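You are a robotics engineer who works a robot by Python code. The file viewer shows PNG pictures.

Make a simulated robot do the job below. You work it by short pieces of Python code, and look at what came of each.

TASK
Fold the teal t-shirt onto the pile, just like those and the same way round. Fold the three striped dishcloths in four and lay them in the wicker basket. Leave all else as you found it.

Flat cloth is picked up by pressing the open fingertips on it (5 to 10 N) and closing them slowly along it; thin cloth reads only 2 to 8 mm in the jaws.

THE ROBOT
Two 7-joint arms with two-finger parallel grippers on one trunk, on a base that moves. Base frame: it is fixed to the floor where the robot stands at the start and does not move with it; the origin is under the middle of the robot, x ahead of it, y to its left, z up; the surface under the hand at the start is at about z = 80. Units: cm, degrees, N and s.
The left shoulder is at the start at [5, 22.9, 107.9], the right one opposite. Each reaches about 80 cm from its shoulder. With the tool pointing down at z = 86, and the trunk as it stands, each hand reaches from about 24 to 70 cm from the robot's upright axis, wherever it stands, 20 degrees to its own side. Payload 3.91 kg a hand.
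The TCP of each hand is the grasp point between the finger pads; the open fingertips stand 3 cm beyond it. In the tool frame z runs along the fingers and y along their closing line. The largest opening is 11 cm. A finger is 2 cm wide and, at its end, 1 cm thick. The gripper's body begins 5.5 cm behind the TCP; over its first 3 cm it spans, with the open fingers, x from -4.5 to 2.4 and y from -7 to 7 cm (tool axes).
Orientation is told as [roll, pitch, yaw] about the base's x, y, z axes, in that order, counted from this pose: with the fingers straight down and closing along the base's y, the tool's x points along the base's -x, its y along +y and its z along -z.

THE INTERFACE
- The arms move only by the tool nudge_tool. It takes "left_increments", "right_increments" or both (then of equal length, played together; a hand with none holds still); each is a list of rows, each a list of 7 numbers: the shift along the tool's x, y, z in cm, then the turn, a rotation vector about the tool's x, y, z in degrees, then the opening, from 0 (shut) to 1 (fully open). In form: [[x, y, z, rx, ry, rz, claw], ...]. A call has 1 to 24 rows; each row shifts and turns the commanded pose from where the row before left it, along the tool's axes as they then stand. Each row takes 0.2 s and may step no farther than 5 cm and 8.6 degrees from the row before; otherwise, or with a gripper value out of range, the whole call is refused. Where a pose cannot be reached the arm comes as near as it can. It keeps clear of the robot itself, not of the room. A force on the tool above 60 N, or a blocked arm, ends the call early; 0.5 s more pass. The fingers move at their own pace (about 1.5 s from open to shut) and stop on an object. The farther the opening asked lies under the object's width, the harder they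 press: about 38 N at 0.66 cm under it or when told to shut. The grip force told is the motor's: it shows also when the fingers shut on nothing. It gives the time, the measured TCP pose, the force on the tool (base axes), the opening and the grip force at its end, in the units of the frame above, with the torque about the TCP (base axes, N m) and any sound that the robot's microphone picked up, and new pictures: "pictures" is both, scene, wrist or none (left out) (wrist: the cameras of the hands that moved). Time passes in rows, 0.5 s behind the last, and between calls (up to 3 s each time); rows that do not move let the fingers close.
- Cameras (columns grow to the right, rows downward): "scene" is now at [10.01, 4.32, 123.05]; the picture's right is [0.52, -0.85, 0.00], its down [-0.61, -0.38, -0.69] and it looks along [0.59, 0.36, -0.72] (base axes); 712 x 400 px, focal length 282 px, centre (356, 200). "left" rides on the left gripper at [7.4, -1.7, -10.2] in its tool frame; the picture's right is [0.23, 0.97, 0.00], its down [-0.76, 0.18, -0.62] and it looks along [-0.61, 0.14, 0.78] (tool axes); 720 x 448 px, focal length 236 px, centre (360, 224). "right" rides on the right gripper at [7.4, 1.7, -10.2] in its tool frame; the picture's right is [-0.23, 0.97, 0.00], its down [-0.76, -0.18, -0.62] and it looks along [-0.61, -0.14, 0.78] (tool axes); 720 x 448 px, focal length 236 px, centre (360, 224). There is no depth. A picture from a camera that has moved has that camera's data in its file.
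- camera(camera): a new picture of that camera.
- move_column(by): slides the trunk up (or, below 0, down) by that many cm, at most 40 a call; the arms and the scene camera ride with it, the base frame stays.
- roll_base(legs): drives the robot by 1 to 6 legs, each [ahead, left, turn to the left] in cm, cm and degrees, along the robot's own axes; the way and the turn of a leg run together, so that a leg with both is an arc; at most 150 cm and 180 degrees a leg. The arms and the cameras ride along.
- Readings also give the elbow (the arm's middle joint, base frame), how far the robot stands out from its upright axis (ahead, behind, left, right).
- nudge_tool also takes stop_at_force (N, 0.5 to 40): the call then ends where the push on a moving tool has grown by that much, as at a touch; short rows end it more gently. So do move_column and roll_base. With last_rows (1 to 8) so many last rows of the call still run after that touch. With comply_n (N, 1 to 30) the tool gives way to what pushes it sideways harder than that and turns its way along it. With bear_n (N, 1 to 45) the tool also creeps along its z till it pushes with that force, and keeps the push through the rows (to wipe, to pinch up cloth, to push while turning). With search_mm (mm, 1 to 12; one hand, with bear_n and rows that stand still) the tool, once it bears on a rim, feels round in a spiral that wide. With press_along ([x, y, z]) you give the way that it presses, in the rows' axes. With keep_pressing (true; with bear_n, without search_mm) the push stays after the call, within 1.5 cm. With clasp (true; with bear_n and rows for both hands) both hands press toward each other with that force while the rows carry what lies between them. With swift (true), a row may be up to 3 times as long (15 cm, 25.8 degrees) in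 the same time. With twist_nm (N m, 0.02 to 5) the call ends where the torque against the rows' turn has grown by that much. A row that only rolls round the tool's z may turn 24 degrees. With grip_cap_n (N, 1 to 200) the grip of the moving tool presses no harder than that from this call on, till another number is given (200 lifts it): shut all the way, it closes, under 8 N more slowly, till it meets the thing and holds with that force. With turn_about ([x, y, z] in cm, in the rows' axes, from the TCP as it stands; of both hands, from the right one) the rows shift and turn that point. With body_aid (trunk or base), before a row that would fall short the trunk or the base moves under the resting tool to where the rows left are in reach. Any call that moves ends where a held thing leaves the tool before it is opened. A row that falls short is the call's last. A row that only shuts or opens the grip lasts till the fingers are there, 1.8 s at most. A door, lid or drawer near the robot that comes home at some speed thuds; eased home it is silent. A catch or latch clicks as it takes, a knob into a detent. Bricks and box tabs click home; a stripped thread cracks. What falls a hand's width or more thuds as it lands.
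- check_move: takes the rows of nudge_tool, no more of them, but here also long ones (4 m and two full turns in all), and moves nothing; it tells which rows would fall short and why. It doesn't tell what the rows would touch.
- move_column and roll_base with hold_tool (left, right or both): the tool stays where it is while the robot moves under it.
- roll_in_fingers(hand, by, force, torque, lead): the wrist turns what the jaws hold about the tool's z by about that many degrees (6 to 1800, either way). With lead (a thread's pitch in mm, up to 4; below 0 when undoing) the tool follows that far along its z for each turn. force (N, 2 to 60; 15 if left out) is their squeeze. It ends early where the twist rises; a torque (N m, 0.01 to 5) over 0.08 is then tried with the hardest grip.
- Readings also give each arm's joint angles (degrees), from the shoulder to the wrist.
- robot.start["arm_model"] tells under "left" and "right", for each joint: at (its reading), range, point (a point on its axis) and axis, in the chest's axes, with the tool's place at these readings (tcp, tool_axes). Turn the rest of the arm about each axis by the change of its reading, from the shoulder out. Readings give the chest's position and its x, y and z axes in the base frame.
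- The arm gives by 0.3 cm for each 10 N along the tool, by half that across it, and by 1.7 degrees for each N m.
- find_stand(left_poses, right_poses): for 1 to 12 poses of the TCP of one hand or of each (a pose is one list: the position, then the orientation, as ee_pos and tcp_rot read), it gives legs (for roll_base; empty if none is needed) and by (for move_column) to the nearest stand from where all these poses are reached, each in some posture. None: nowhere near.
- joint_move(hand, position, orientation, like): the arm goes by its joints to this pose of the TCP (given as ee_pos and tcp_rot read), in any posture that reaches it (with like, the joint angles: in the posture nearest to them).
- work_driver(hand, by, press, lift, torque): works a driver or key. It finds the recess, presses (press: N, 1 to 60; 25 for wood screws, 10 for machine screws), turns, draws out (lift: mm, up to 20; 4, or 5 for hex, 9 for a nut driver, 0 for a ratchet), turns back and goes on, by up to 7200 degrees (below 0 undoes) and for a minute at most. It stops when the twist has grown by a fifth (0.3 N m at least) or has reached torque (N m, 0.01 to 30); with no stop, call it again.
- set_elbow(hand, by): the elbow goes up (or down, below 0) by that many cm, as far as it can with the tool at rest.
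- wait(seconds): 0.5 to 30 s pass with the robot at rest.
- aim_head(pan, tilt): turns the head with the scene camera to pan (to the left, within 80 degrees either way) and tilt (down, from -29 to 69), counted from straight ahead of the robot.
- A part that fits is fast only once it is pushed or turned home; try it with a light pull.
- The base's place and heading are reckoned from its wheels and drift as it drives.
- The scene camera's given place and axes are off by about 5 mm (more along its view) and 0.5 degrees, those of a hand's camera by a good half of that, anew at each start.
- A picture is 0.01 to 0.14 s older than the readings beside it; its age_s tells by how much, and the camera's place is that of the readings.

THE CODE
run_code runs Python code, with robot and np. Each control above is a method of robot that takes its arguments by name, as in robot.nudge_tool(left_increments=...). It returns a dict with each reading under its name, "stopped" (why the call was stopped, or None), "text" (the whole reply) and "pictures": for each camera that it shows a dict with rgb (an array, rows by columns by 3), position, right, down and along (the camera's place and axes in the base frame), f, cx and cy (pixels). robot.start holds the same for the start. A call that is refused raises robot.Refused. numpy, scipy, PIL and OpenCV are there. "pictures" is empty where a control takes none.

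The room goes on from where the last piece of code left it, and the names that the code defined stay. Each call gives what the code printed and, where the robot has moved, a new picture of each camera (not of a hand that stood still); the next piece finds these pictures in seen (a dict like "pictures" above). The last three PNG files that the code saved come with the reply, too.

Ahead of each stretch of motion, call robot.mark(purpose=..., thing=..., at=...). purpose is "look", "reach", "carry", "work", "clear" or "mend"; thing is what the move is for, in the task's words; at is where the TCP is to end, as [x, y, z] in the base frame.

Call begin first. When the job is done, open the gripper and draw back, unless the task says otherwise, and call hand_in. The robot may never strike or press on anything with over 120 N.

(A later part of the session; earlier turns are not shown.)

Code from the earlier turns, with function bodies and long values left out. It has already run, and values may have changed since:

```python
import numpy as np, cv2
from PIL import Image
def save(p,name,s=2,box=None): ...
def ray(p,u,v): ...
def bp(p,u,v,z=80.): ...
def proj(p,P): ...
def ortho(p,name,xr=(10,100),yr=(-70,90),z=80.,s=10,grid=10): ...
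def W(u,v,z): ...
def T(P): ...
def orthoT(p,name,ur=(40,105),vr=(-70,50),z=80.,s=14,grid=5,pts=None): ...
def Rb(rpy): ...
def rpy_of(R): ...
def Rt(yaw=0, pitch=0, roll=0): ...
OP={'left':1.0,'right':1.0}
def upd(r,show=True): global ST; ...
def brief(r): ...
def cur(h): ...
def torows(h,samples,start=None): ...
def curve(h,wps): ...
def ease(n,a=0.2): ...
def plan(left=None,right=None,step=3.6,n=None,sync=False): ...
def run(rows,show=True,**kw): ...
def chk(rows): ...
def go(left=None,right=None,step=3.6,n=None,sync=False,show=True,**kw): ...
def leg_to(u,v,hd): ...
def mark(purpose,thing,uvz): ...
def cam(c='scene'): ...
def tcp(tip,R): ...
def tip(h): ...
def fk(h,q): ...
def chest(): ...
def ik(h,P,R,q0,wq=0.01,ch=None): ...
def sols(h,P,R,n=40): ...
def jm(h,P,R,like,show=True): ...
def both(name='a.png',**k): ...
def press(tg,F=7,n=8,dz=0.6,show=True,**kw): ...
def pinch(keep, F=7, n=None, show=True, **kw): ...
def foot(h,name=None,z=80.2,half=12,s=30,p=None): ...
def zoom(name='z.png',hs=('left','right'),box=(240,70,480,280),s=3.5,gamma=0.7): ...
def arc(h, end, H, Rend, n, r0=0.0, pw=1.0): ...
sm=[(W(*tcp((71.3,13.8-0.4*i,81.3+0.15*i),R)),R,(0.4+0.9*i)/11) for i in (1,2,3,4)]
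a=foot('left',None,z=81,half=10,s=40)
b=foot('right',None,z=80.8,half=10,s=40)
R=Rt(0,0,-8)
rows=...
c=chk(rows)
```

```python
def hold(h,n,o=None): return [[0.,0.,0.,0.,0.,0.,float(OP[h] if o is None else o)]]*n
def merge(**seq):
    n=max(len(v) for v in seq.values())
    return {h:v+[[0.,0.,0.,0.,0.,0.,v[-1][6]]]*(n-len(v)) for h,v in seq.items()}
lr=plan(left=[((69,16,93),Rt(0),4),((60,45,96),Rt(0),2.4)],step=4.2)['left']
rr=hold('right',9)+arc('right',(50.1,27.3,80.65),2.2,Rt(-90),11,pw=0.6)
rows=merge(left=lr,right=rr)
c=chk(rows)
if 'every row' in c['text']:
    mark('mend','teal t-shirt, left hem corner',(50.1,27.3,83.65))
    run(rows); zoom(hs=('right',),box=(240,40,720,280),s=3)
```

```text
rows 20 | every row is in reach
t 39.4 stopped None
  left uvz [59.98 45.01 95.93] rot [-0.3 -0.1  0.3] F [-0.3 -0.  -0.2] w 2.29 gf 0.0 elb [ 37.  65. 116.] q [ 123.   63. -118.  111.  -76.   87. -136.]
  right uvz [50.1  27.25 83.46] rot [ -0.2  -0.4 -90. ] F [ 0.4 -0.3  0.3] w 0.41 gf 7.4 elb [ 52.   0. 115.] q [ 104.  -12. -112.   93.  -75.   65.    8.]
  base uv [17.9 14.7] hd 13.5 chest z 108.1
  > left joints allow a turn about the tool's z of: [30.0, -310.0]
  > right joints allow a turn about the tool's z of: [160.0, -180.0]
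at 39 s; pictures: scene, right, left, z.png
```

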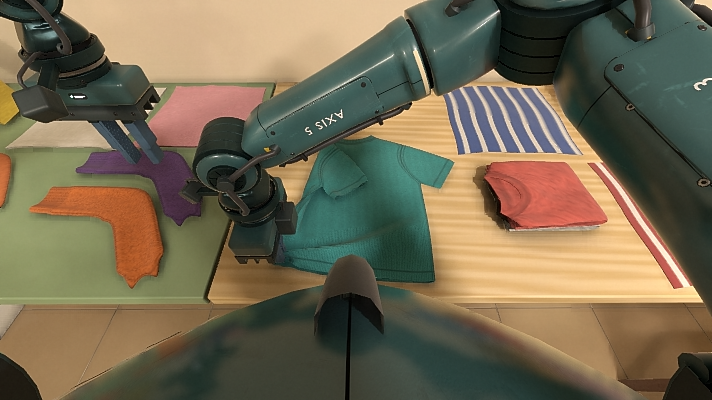

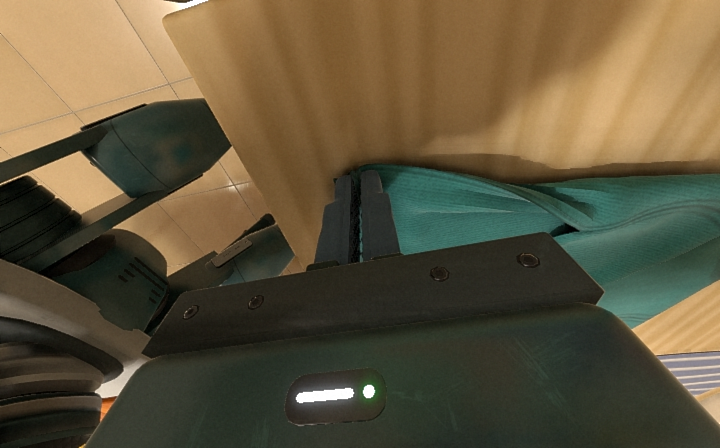

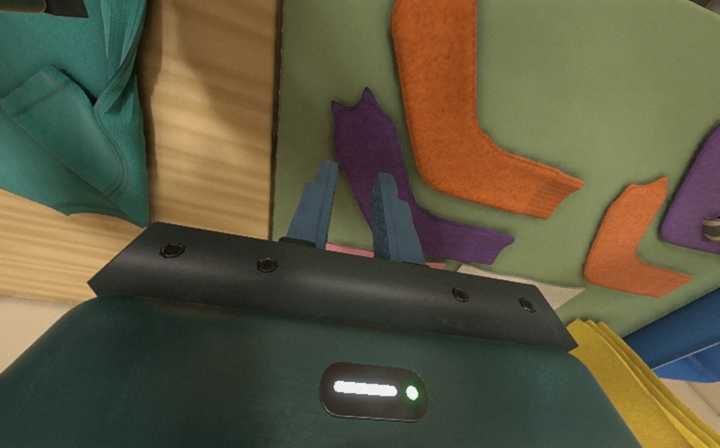

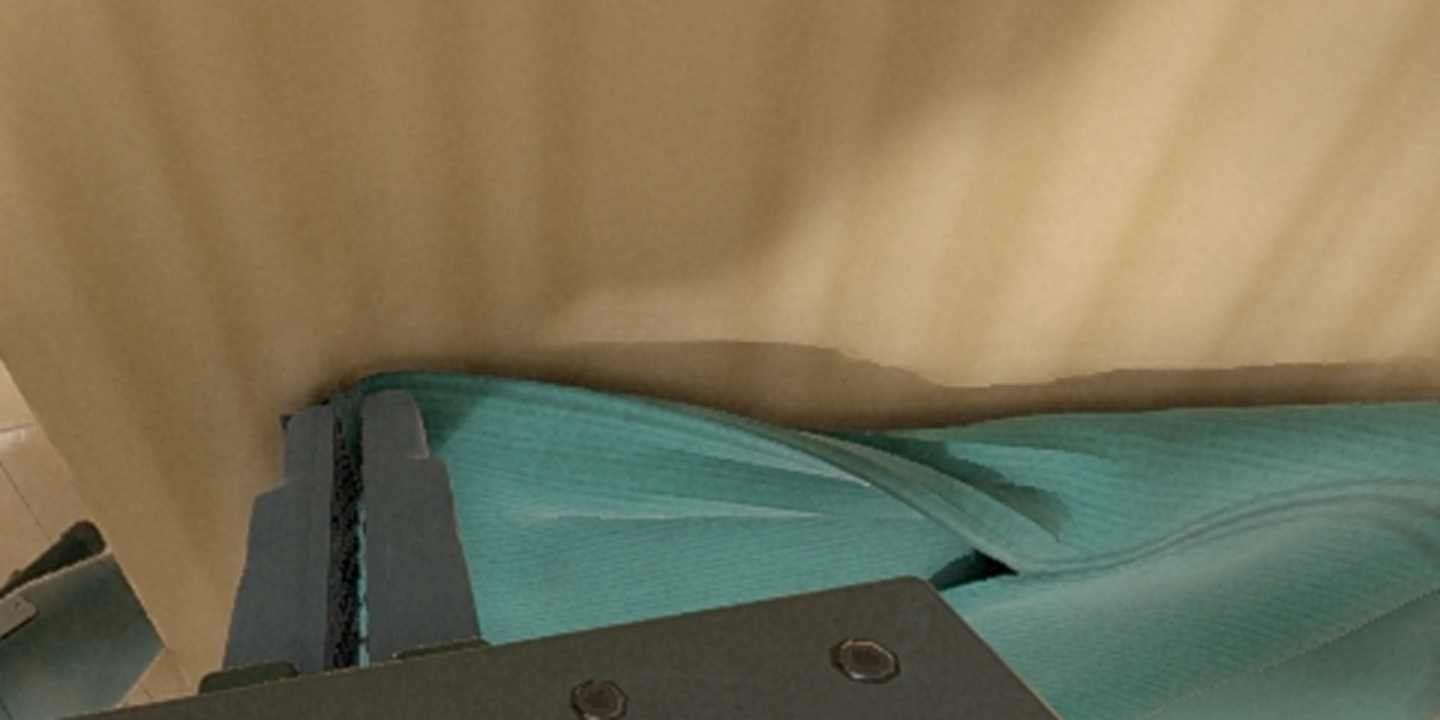

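```python
R=Rt(-90)
sm=[(W(50.1-0.32*i,27.25,83.4),R,(0.4+0.64*i)/11) for i in range(1,7)]
mark('mend','teal t-shirt, left hem corner',(48.2,27.3,83.4))
run({'right':torows('right',sm)},show=False)
zoom(hs=('right',),box=(240,40,720,280),s=3)
rows=plan(right=[((48.2,26.8,87),R,4.2),((54,12,96),Rt(-45),3),((60,-10,98),Rt(0),2.4)],step=4.2)
c=chk(rows)
if 'every row' in c['text']:
    mark('clear','teal t-shirt',(60,-10,98))
    run(rows); orthoT(cam(),'a.png',ur=(40,90),vr=(-15,45),s=20)
```

```text
rows 16 | every row is in reach
t 44.7 stopped None
  left uvz [59.98 45.02 95.92] rot [-0.3 -0.1  0.4] F [-0.2  0.1 -0.3] w 2.29 gf 0.0 elb [ 37.  65. 116.] q [ 123.   63. -118.  111.  -75.   87. -136.]
  right uvz [ 59.98 -10.08  97.91] rot [ 0.3  0.2 -0.1] F [ 0.5 -0.1 -0.1] w 2.33 gf 0.0 elb [ 40. -33. 115.] q [ 112.   56. -101.  110.  -75.   93. -127.]
  base uv [17.9 14.7] hd 13.5 chest z 107.88
  > right joints allow a turn about the tool's z of: [300.0, -40.0]
at 45 s; pictures: scene, right, z.png, a.png
```

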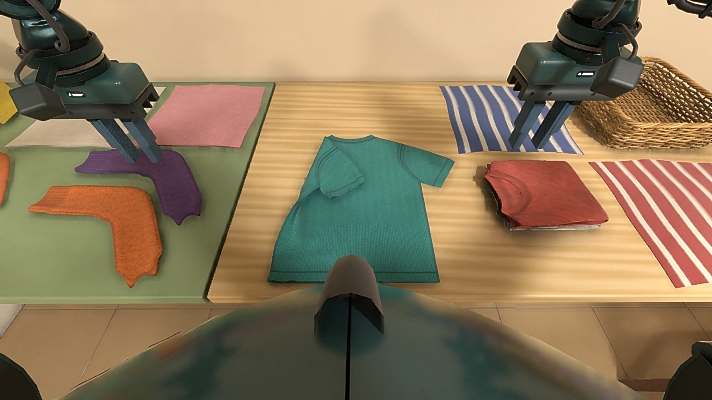

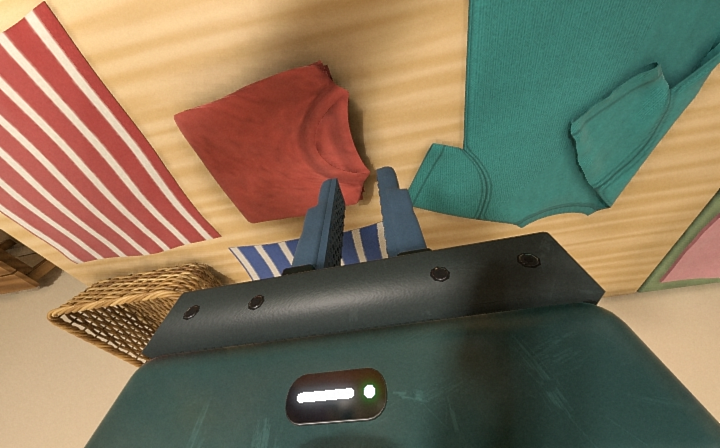

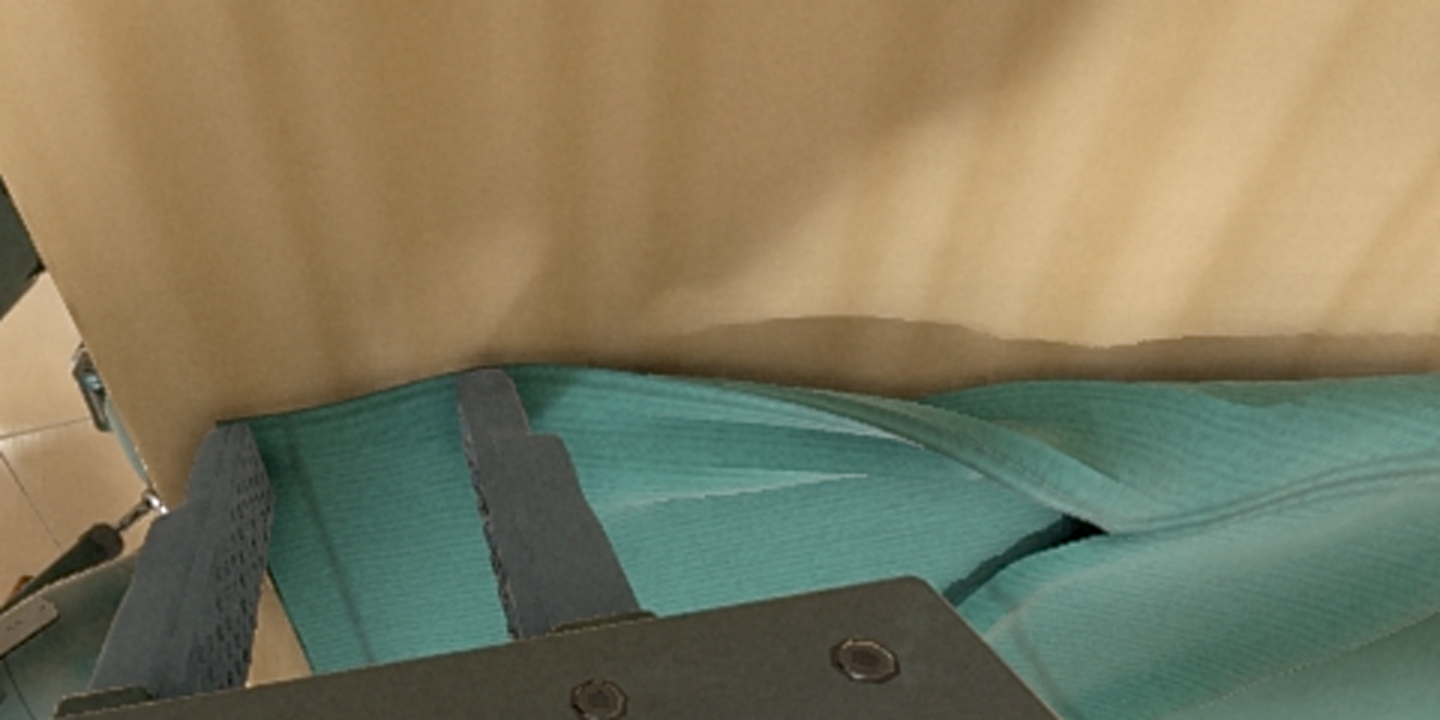

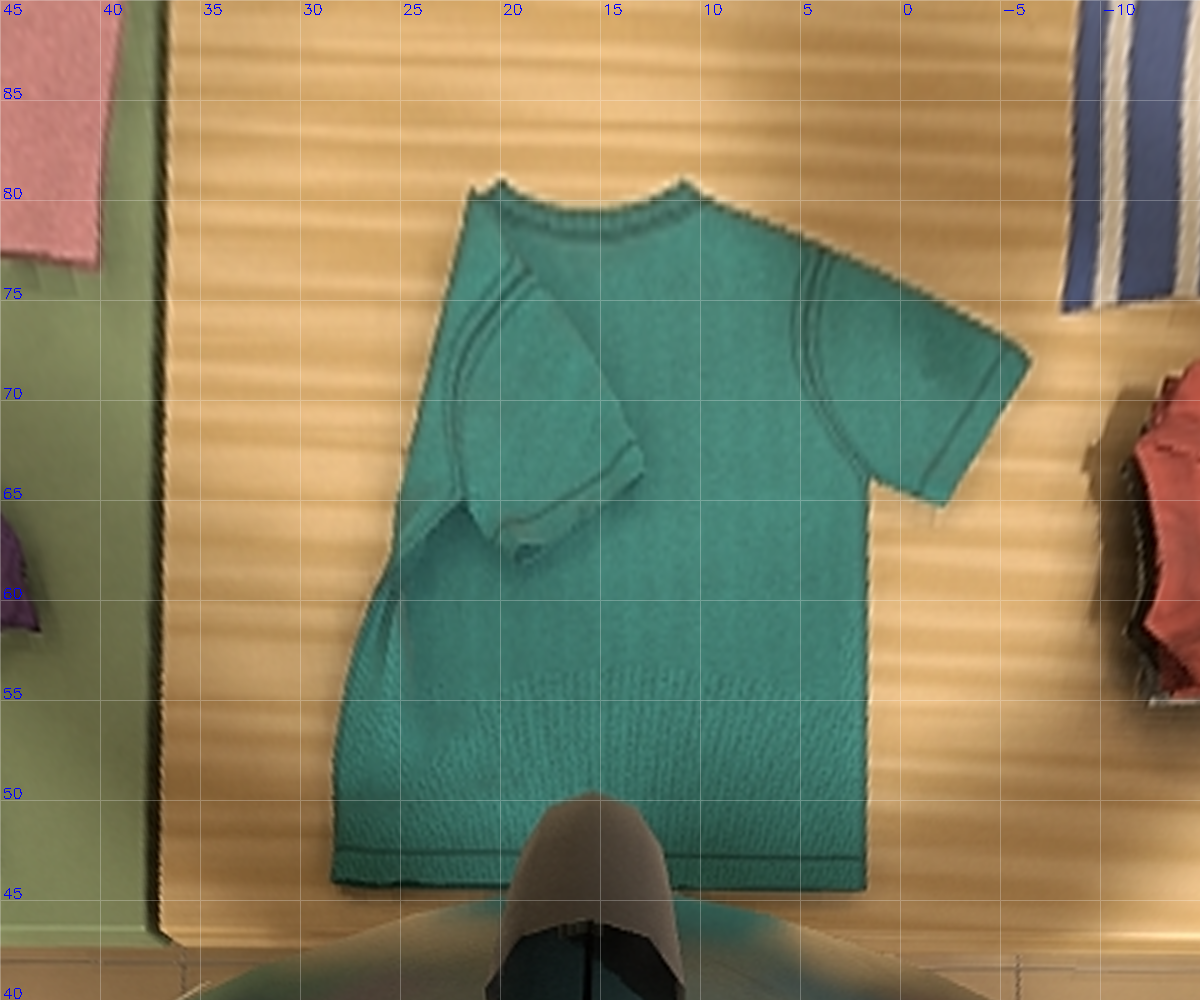

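```python
rows=plan(left=[((49,29,91),Rt(0),2.4),((46.6,26.1,84.6),Rt(0),2.4)],step=4)
c=chk(rows)
if 'every row' in c['text']:
    mark('mend','teal t-shirt, left hem corner',(46.6,26.1,84.6))
    run(rows); foot('left','a.png',half=9,s=45)
```

```text
rows 9 | every row is in reach
t 46.9 stopped None
  left uvz [46.43 26.2  84.54] rot [ 0.1  0.3 -0.4] F [-0.1  0.  -0.1] w 2.29 gf 0.1 elb [ 49.  53. 116.] q [ 110.   34. -120.  136.  -91.   66.  -82.]
  right uvz [ 59.99 -10.07  97.85] rot [-0.1  0.2 -0.1] F [0.5 0.2 0. ] w 2.33 gf 0.1 elb [ 40. -33. 115.] q [ 112.   56. -101.  110.  -76.   93. -127.]
  base uv [17.9 14.7] hd 13.5 chest z 107.85
  > left joints allow a turn about the tool's z of: [90.0, -250.0]
at 47 s; pictures: scene, left, a.png
```

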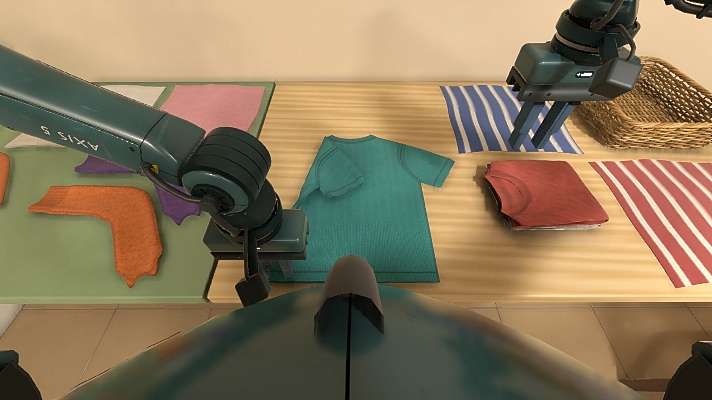

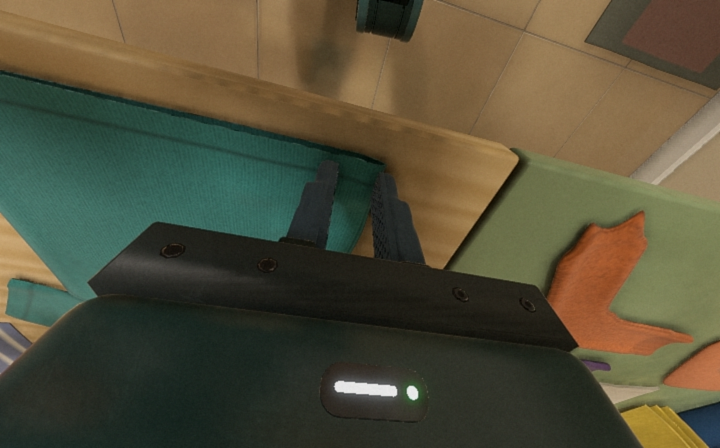

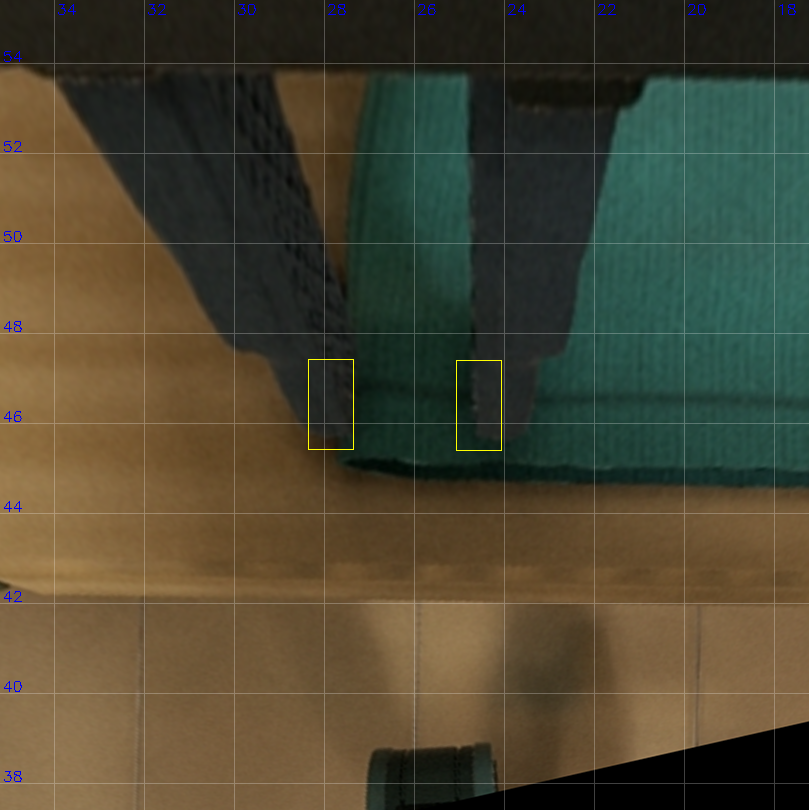

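```python
mark('mend','teal t-shirt, left hem corner',(46.5,25.2,83.2))
press({'left':(46.5,26.15)},n=6,show=False)
r=pinch({'left':(0,-1)})
zoom(hs=('left',),box=(240,90,480,260),s=5)
```

```text
t 54.7 stopped None
  left uvz [46.5  25.24 83.28] rot [-0.1  0.2 -0.4] F [0.  1.  6.1] w 0.33 gf 16.2 elb [ 50.  52. 115.] q [ 108.   31. -120.  135.  -94.   65.  -80.]
  right uvz [ 59.94 -10.08  97.88] rot [-0.1  0.2 -0.1] F [0.3 0.  0.3] w 2.33 gf 0.0 elb [ 40. -33. 115.] q [ 112.   56. -101.  110.  -76.   93. -127.]
  base uv [17.9 14.7] hd 13.5 chest z 107.84
  > left joints allow a turn about the tool's z of: [90.0, -250.0]
at 55 s; pictures: scene, left, z.png
```

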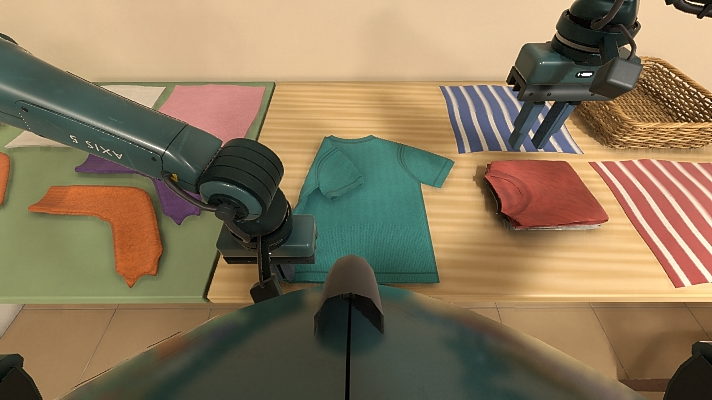

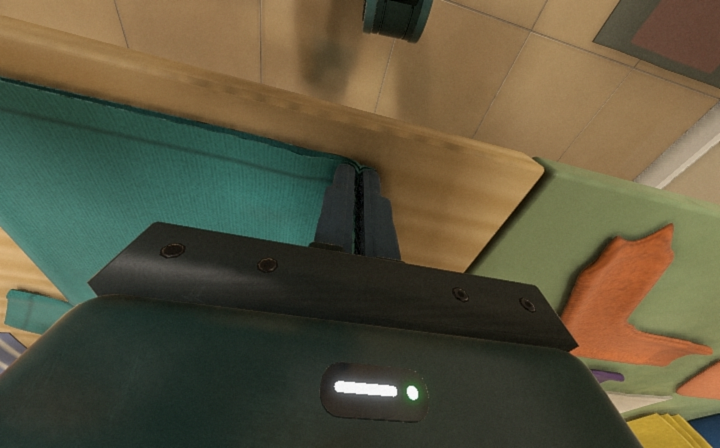

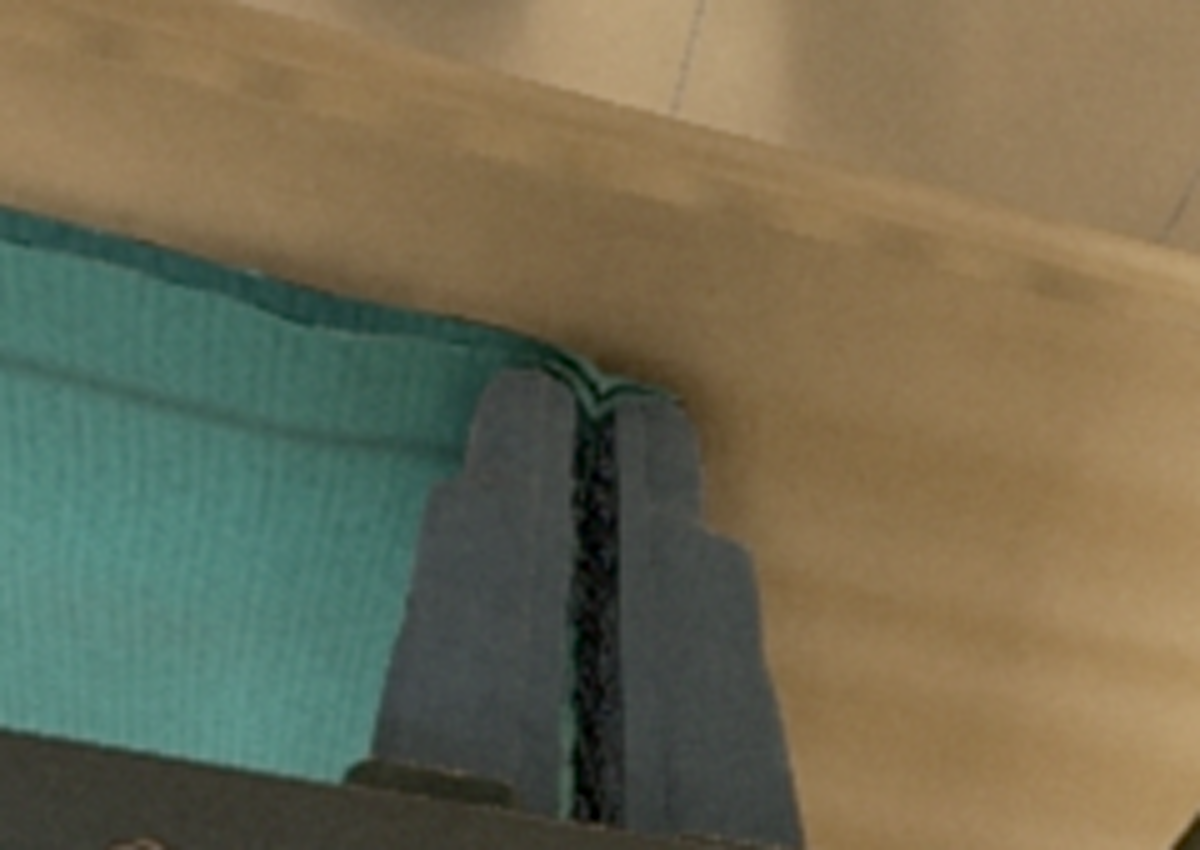

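```python
rows={'left':arc('left',(46.5,19.2,81.35),2.5,Rt(0,0,0),10,pw=0.8)}
c=chk(rows)
if 'every row' in c['text']:
    mark('work','teal t-shirt, fold the left side in',(46.5,19.2,84.35))
    run(rows); zoom(hs=('left',),box=(240,90,480,260),s=5); foot('left','a.png',half=9,s=45,z=80.6)
```

```text
rows 10 | every row is in reach
t 57.1 stopped None
  left uvz [46.43 19.07 84.12] rot [0.2 0.2 0. ] F [0.1 0.4 1.4] w 0.33 gf 16.4 elb [ 52.  46. 115.] q [ 106.   19. -114.  128.  -89.   66.  -74.]
  right uvz [ 59.96 -10.08  97.87] rot [-0.1  0.2 -0.1] F [0.3 0.1 0.1] w 2.33 gf 0.1 elb [ 40. -33. 115.] q [ 112.   56. -101.  110.  -76.   93. -127.]
  base uv [17.9 14.7] hd 13.5 chest z 107.85
  > left joints allow a turn about the tool's z of: [90.0, -300.0]
at 57 s; pictures: scene, left, z.png, a.png
```

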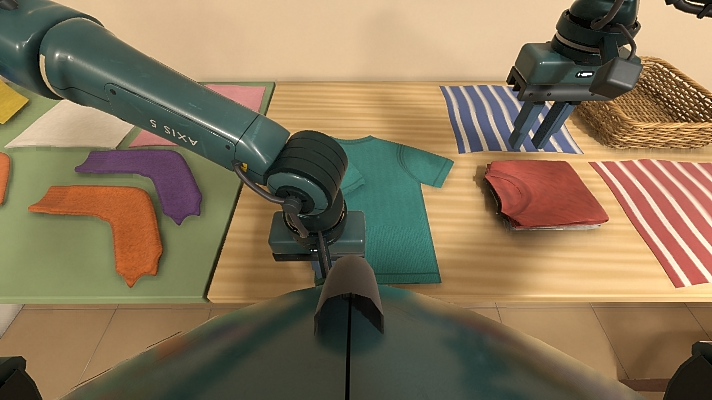

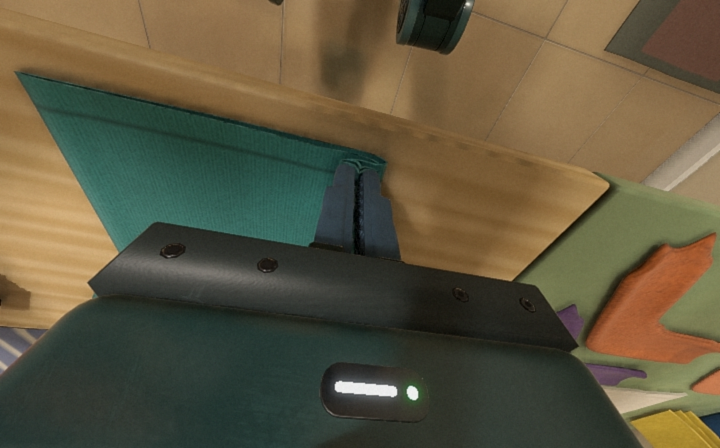

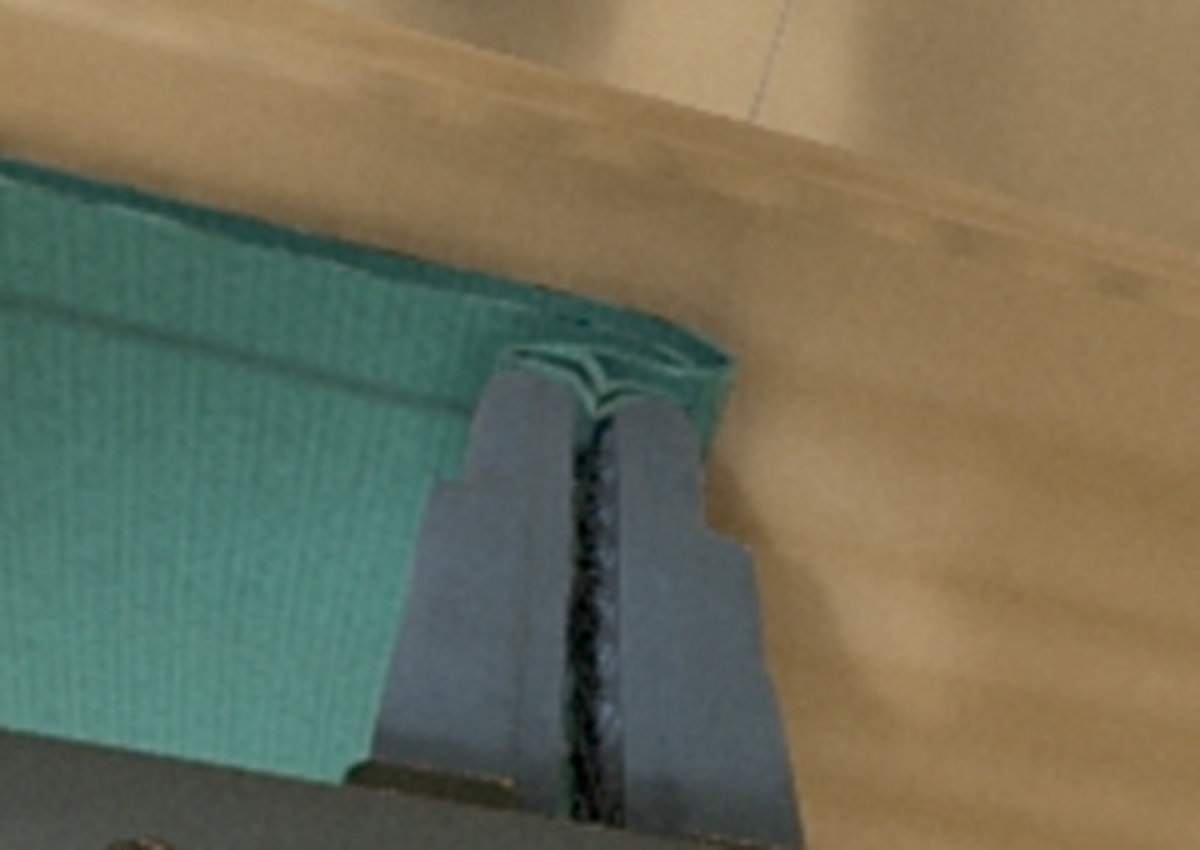

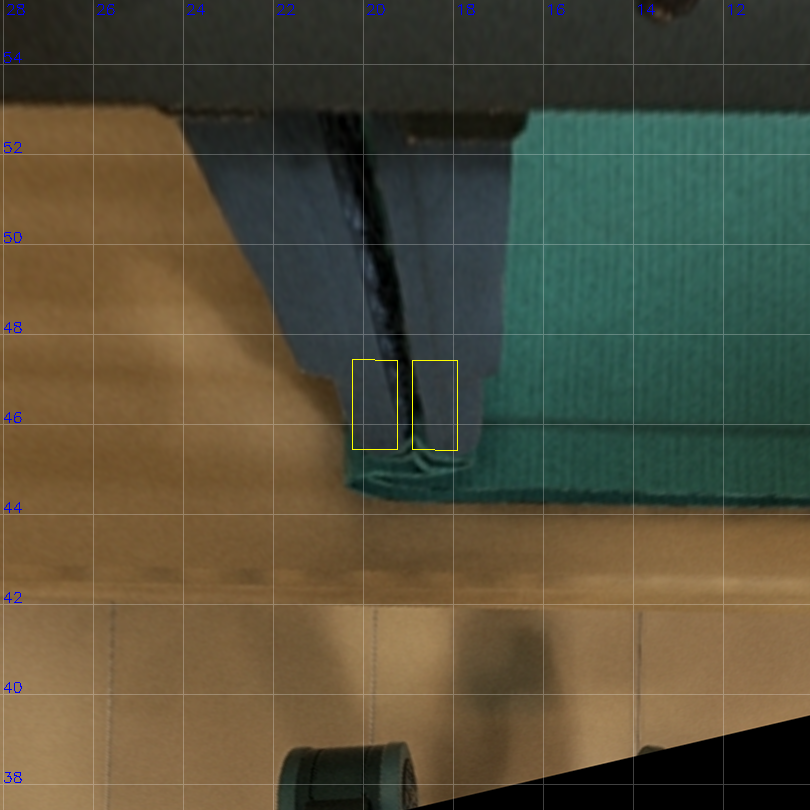

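```python
R=Rt(0)
sm=[(W(46.6,v,z),R,0.0) for v,z in((19.5,84.4),(20.3,84.5),(20.9,84.35),(21.0,84.2))]
sm+=[(W(46.7,21.0-0.45*i,84.15),R,(0.35+0.9*i)/11) for i in (1,2,3)]
sm+=[(W(46.9,v,z),R,3.05/11) for v,z in((18.9,84.1),(18,84.05),(17,84.05),(16,84.05),(15,84.05),(14,84.05),(13,84.2),(12.2,85),(11.8,86.5),(11.6,88))]
mark('clear','teal t-shirt, stroke the left hem flap flat',(46.9,11.6,88))
run({'left':torows('left',sm)})
zoom(hs=('left',),box=(240,40,640,260),s=4); foot('left','a.png',half=14,s=32,z=80.6)
```

```text
t 60.9 stopped None
  left uvz [46.88 11.62 88.04] rot [ 0.1 -0.4  0. ] F [-0.5 -0.1 -0.1] w 3.0 gf 0.0 elb [ 53.  39. 117.] q [ 108.    7. -106.  117.  -80.   70.  -73.]
  right uvz [ 59.96 -10.08  97.87] rot [-0.1  0.2 -0.1] F [0.4 0.  0.1] w 2.33 gf 0.0 elb [ 40. -33. 115.] q [ 112.   56. -101.  110.  -76.   93. -127.]
  base uv [17.9 14.7] hd 13.5 chest z 107.86
  > left joints allow a turn about the tool's z of: [100.0, -280.0]
at 61 s; pictures: scene, left, z.png, a.png
```

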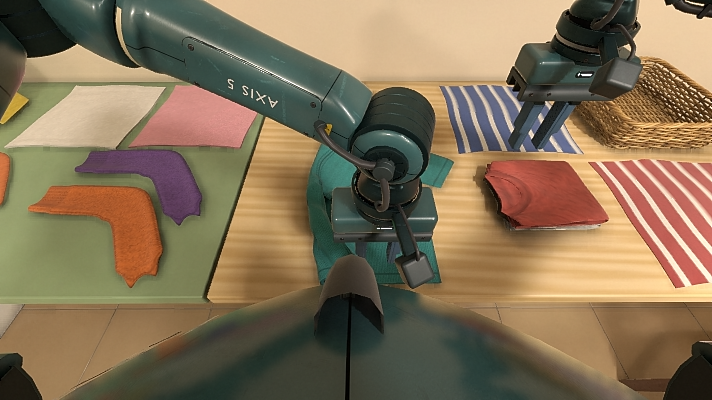

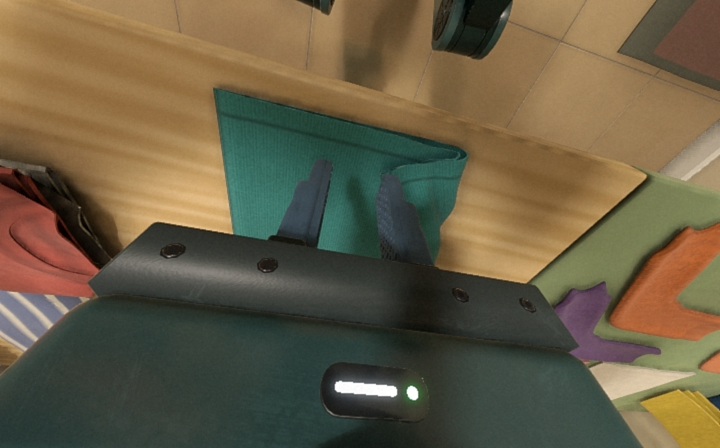

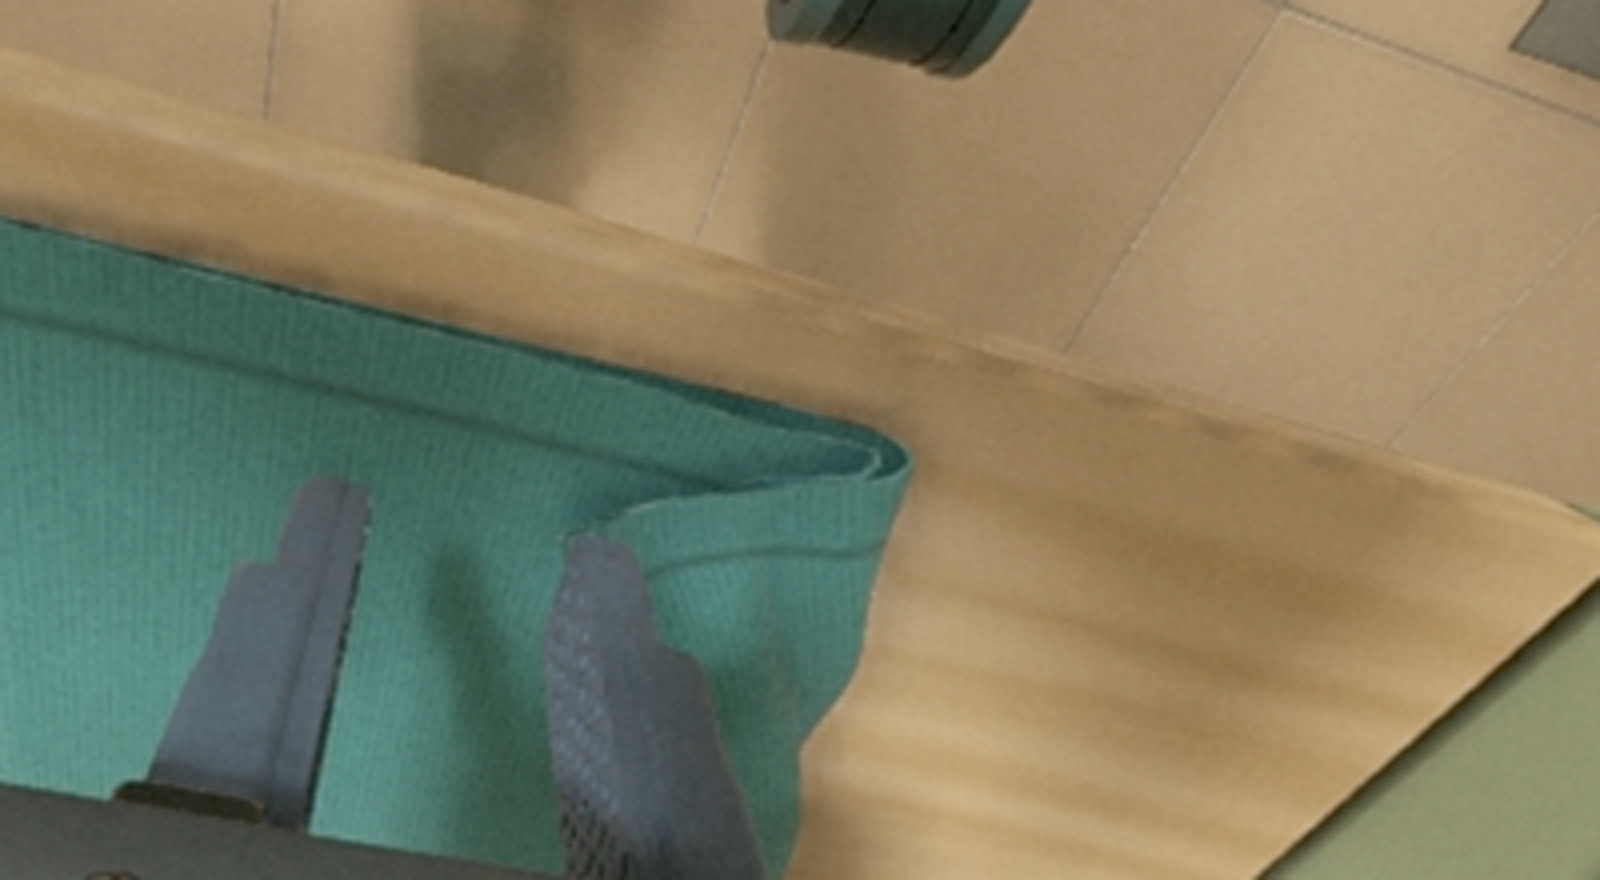

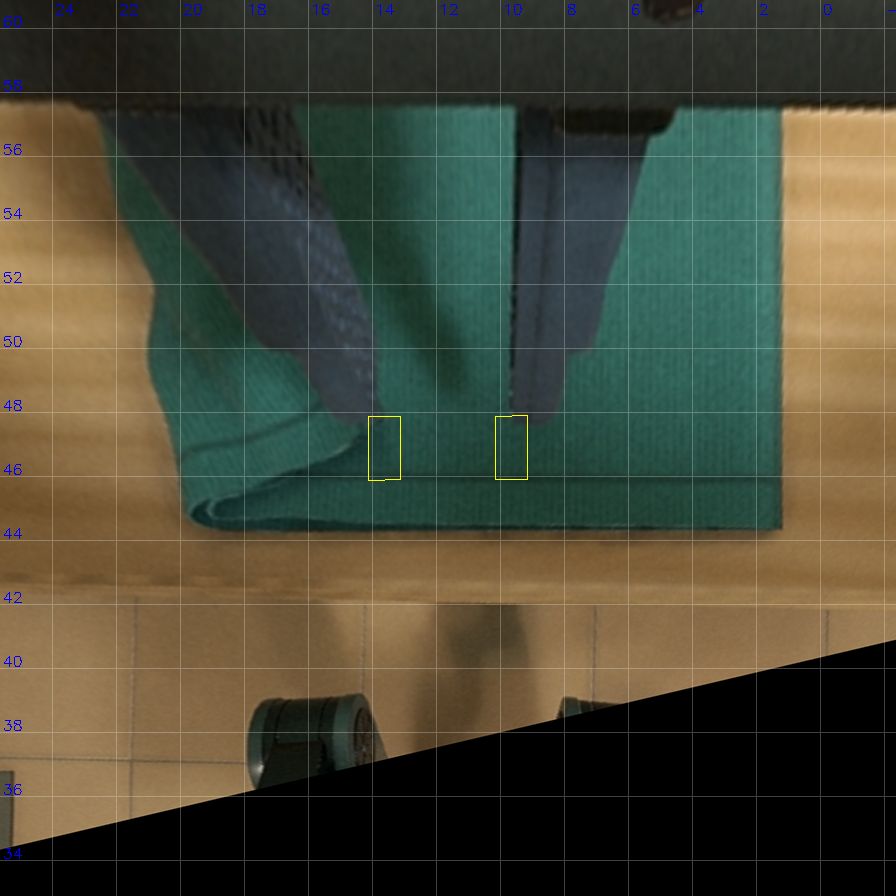

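```python
a=orthoT(cam(),None,ur=(40,86),vr=(-10,32),s=20,z=80.5); b=orthoT(cam('right'),None,ur=(40,86),vr=(-10,32),s=20,z=80.5)
Image.fromarray(np.hstack([a,b])).save('a.png')
```

```text
at 61 s; pictures: a.png
```

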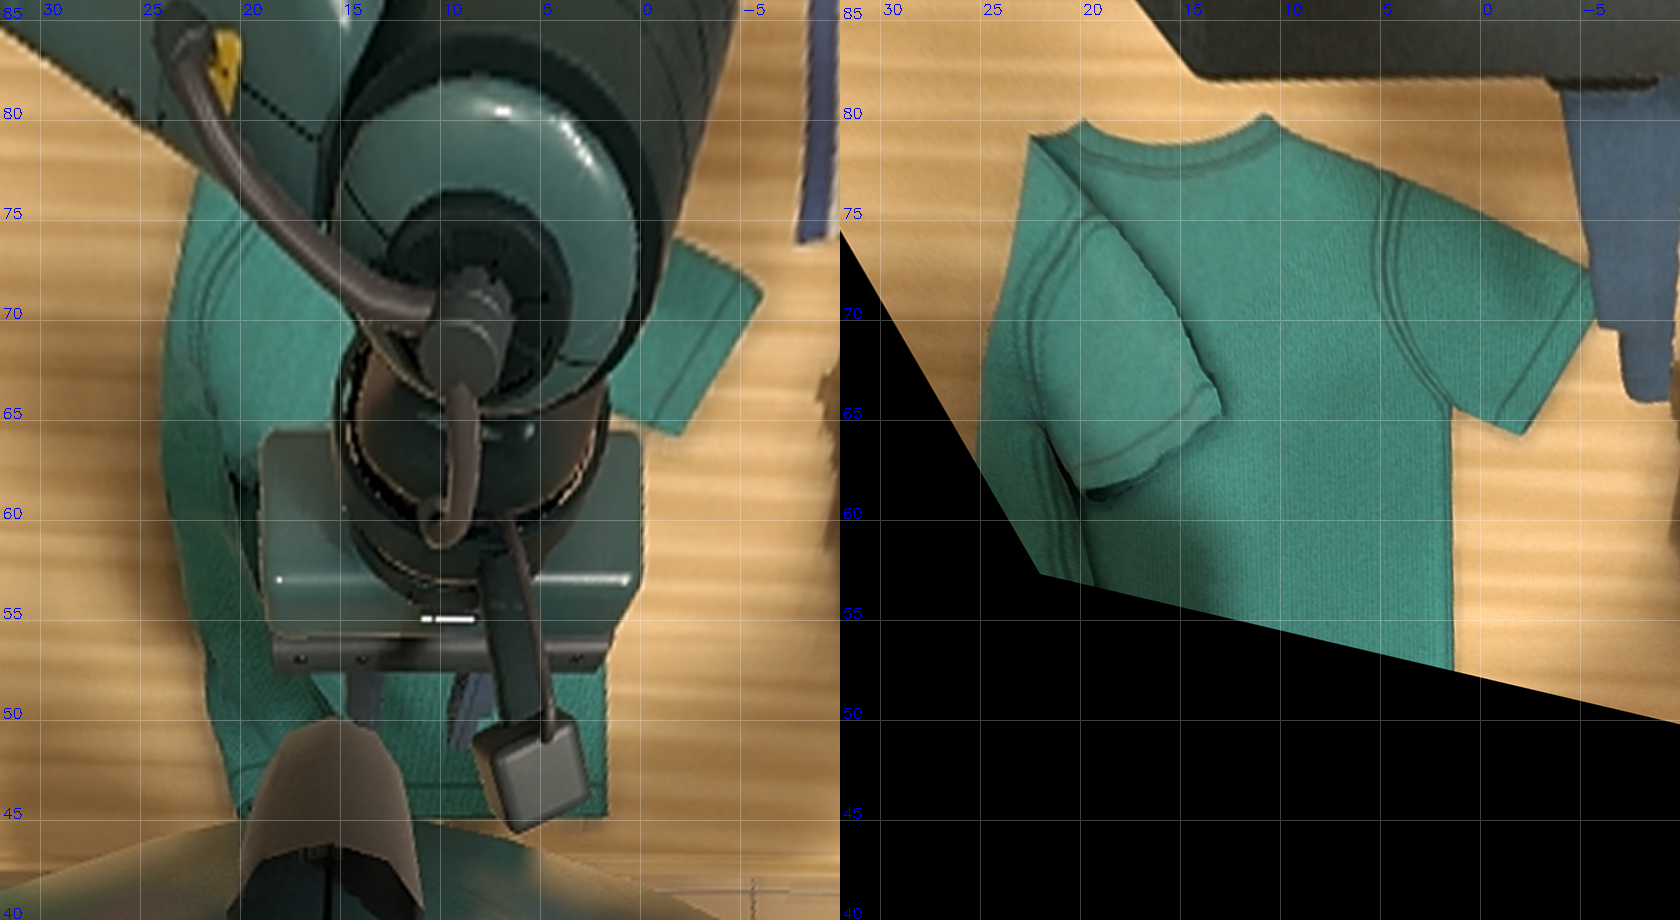

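```python
R=Rt(15)
rows=plan(left=[((58,17,89),Rt(8),1),((66,19.5,86),R,0),((66.3,19.7,83.8),R,0)],step=3)
rows['left']+=hold('left',2,0)
c=chk(rows)
if 'every row' in c['text']:
    mark('mend','teal t-shirt, left sleeve',(66.3,19.7,83.8))
    run(rows)
    a=orthoT(cam(),None,ur=(40,86),vr=(-10,32),s=20,z=80.5); b=orthoT(cam('right'),None,ur=(40,86),vr=(-10,32),s=20,z=80.5)
    Image.fromarray(np.hstack([a,b])).save('a.png')
```

```text
rows 12 | every row is in reach
t 63.5 stopped None
  left uvz [66.3  19.72 83.62] rot [-0.1  0.2 15. ] F [-0.4 -0.2  0.3] w 0.0 gf 27.6 elb [ 53.  45. 112.] q [  99.   18. -112.   87.  -80.   71.  -98.]
  right uvz [ 59.96 -10.08  97.87] rot [-0.1  0.2 -0.1] F [ 0.1 -0.1 -0.2] w 2.33 gf 0.0 elb [ 40. -33. 115.] q [ 112.   56. -101.  110.  -76.   93. -127.]
  base uv [17.9 14.7] hd 13.5 chest z 107.85
  > left joints allow a turn about the tool's z of: [70.0, -280.0]
at 64 s; pictures: scene, left, a.png
```

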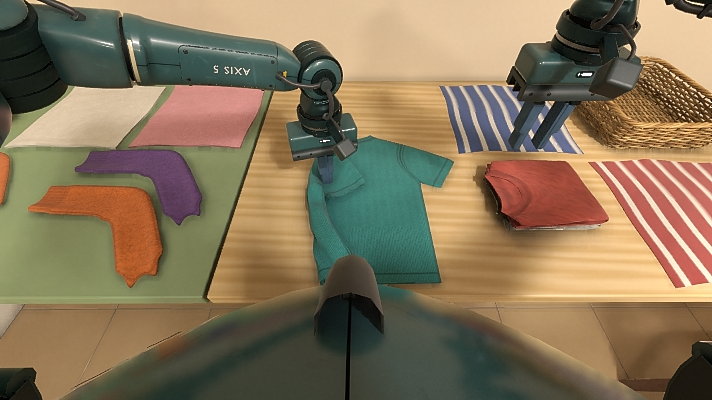

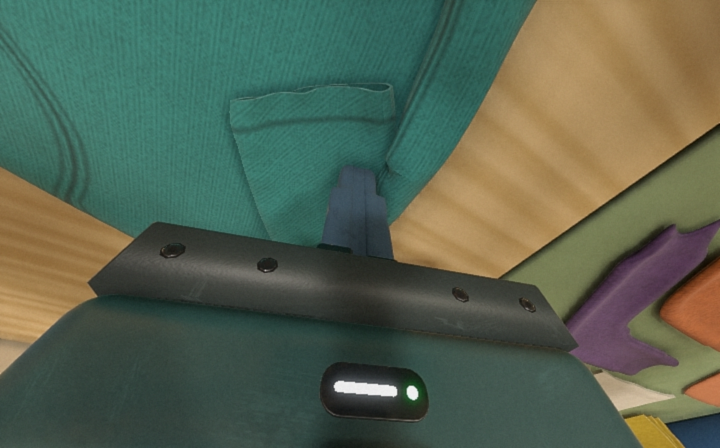

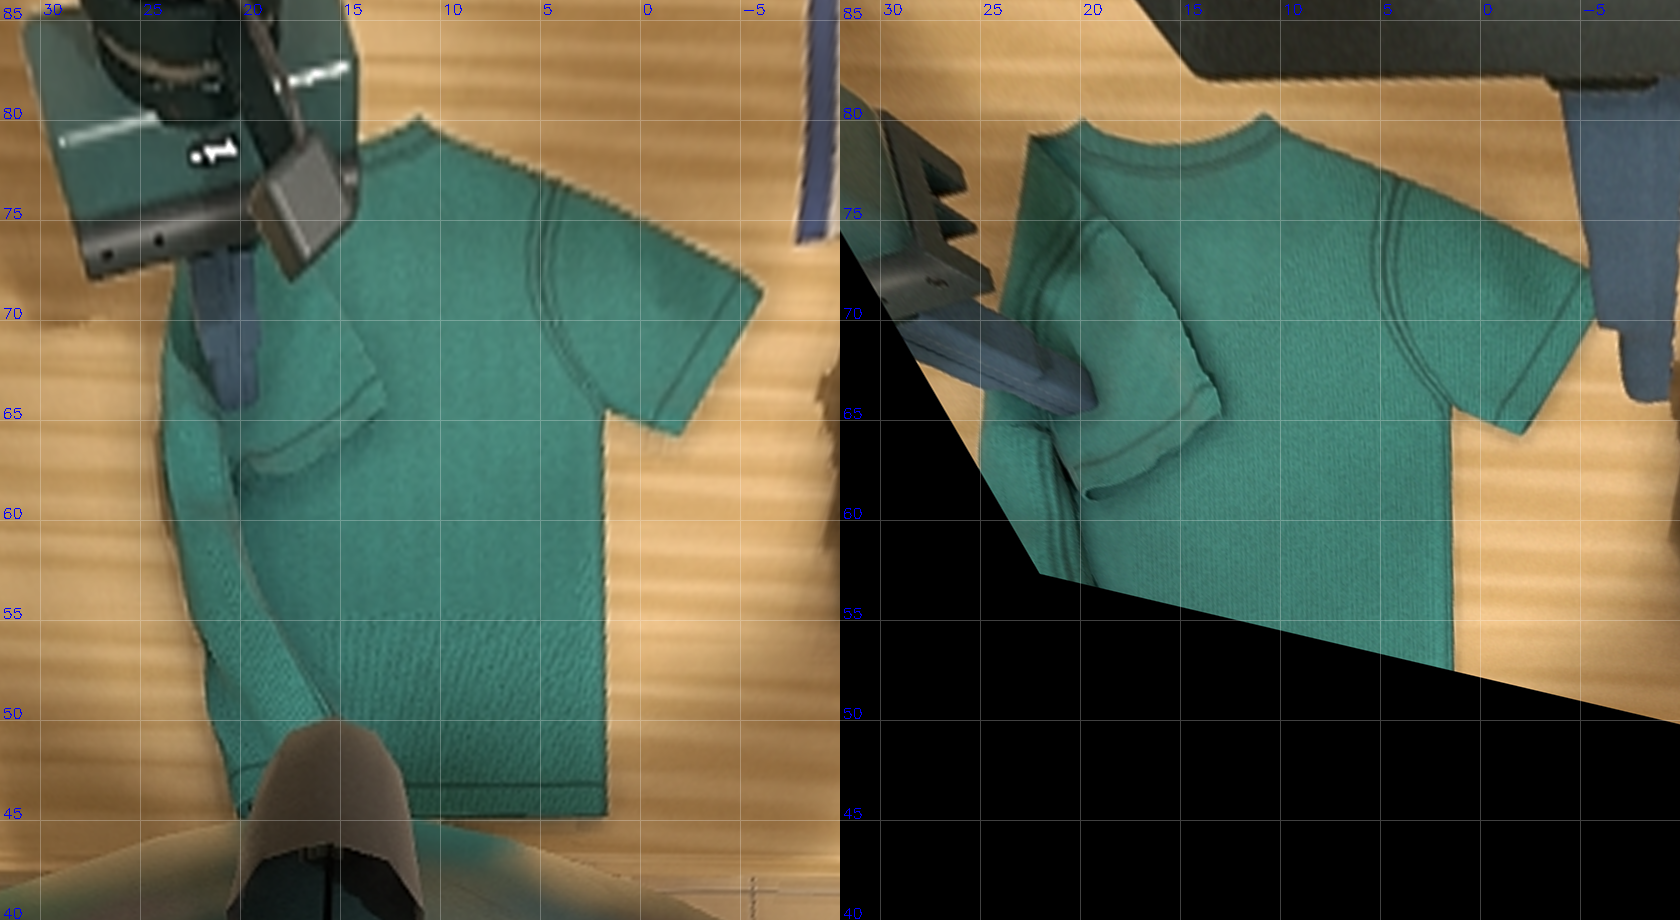

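```python
def two(c='right',name='a.png',ur=(40,86),vr=(-10,32),s=20,z=80.5):
    Image.fromarray(np.hstack([orthoT(cam(),None,ur=ur,vr=vr,s=s,z=z),orthoT(cam(c),None,ur=ur,vr=vr,s=s,z=z)])).save(name)
mark('mend','teal t-shirt, left sleeve',(67.4,15.7,83.65))
go(left=[((67.4,15.7,83.65),Rt(5),0)],n=8); two()
```

```text
t 65.5 stopped None
  left uvz [67.42 15.68 83.62] rot [0.1 0.1 5.1] F [-0.1  0.4  0.1] w 0.0 gf 28.1 elb [ 54.  41. 111.] q [  97.   10. -110.   79.  -79.   73. -109.]
  right uvz [ 59.96 -10.09  97.87] rot [-0.1  0.2 -0.1] F [ 0.3  0.  -0.1] w 2.33 gf 0.2 elb [ 40. -33. 115.] q [ 112.   56. -101.  110.  -76.   93. -127.]
  base uv [17.9 14.7] hd 13.5 chest z 107.85
  > left joints allow a turn about the tool's z of: [60.0, -300.0]
at 66 s; pictures: scene, left, a.png
```

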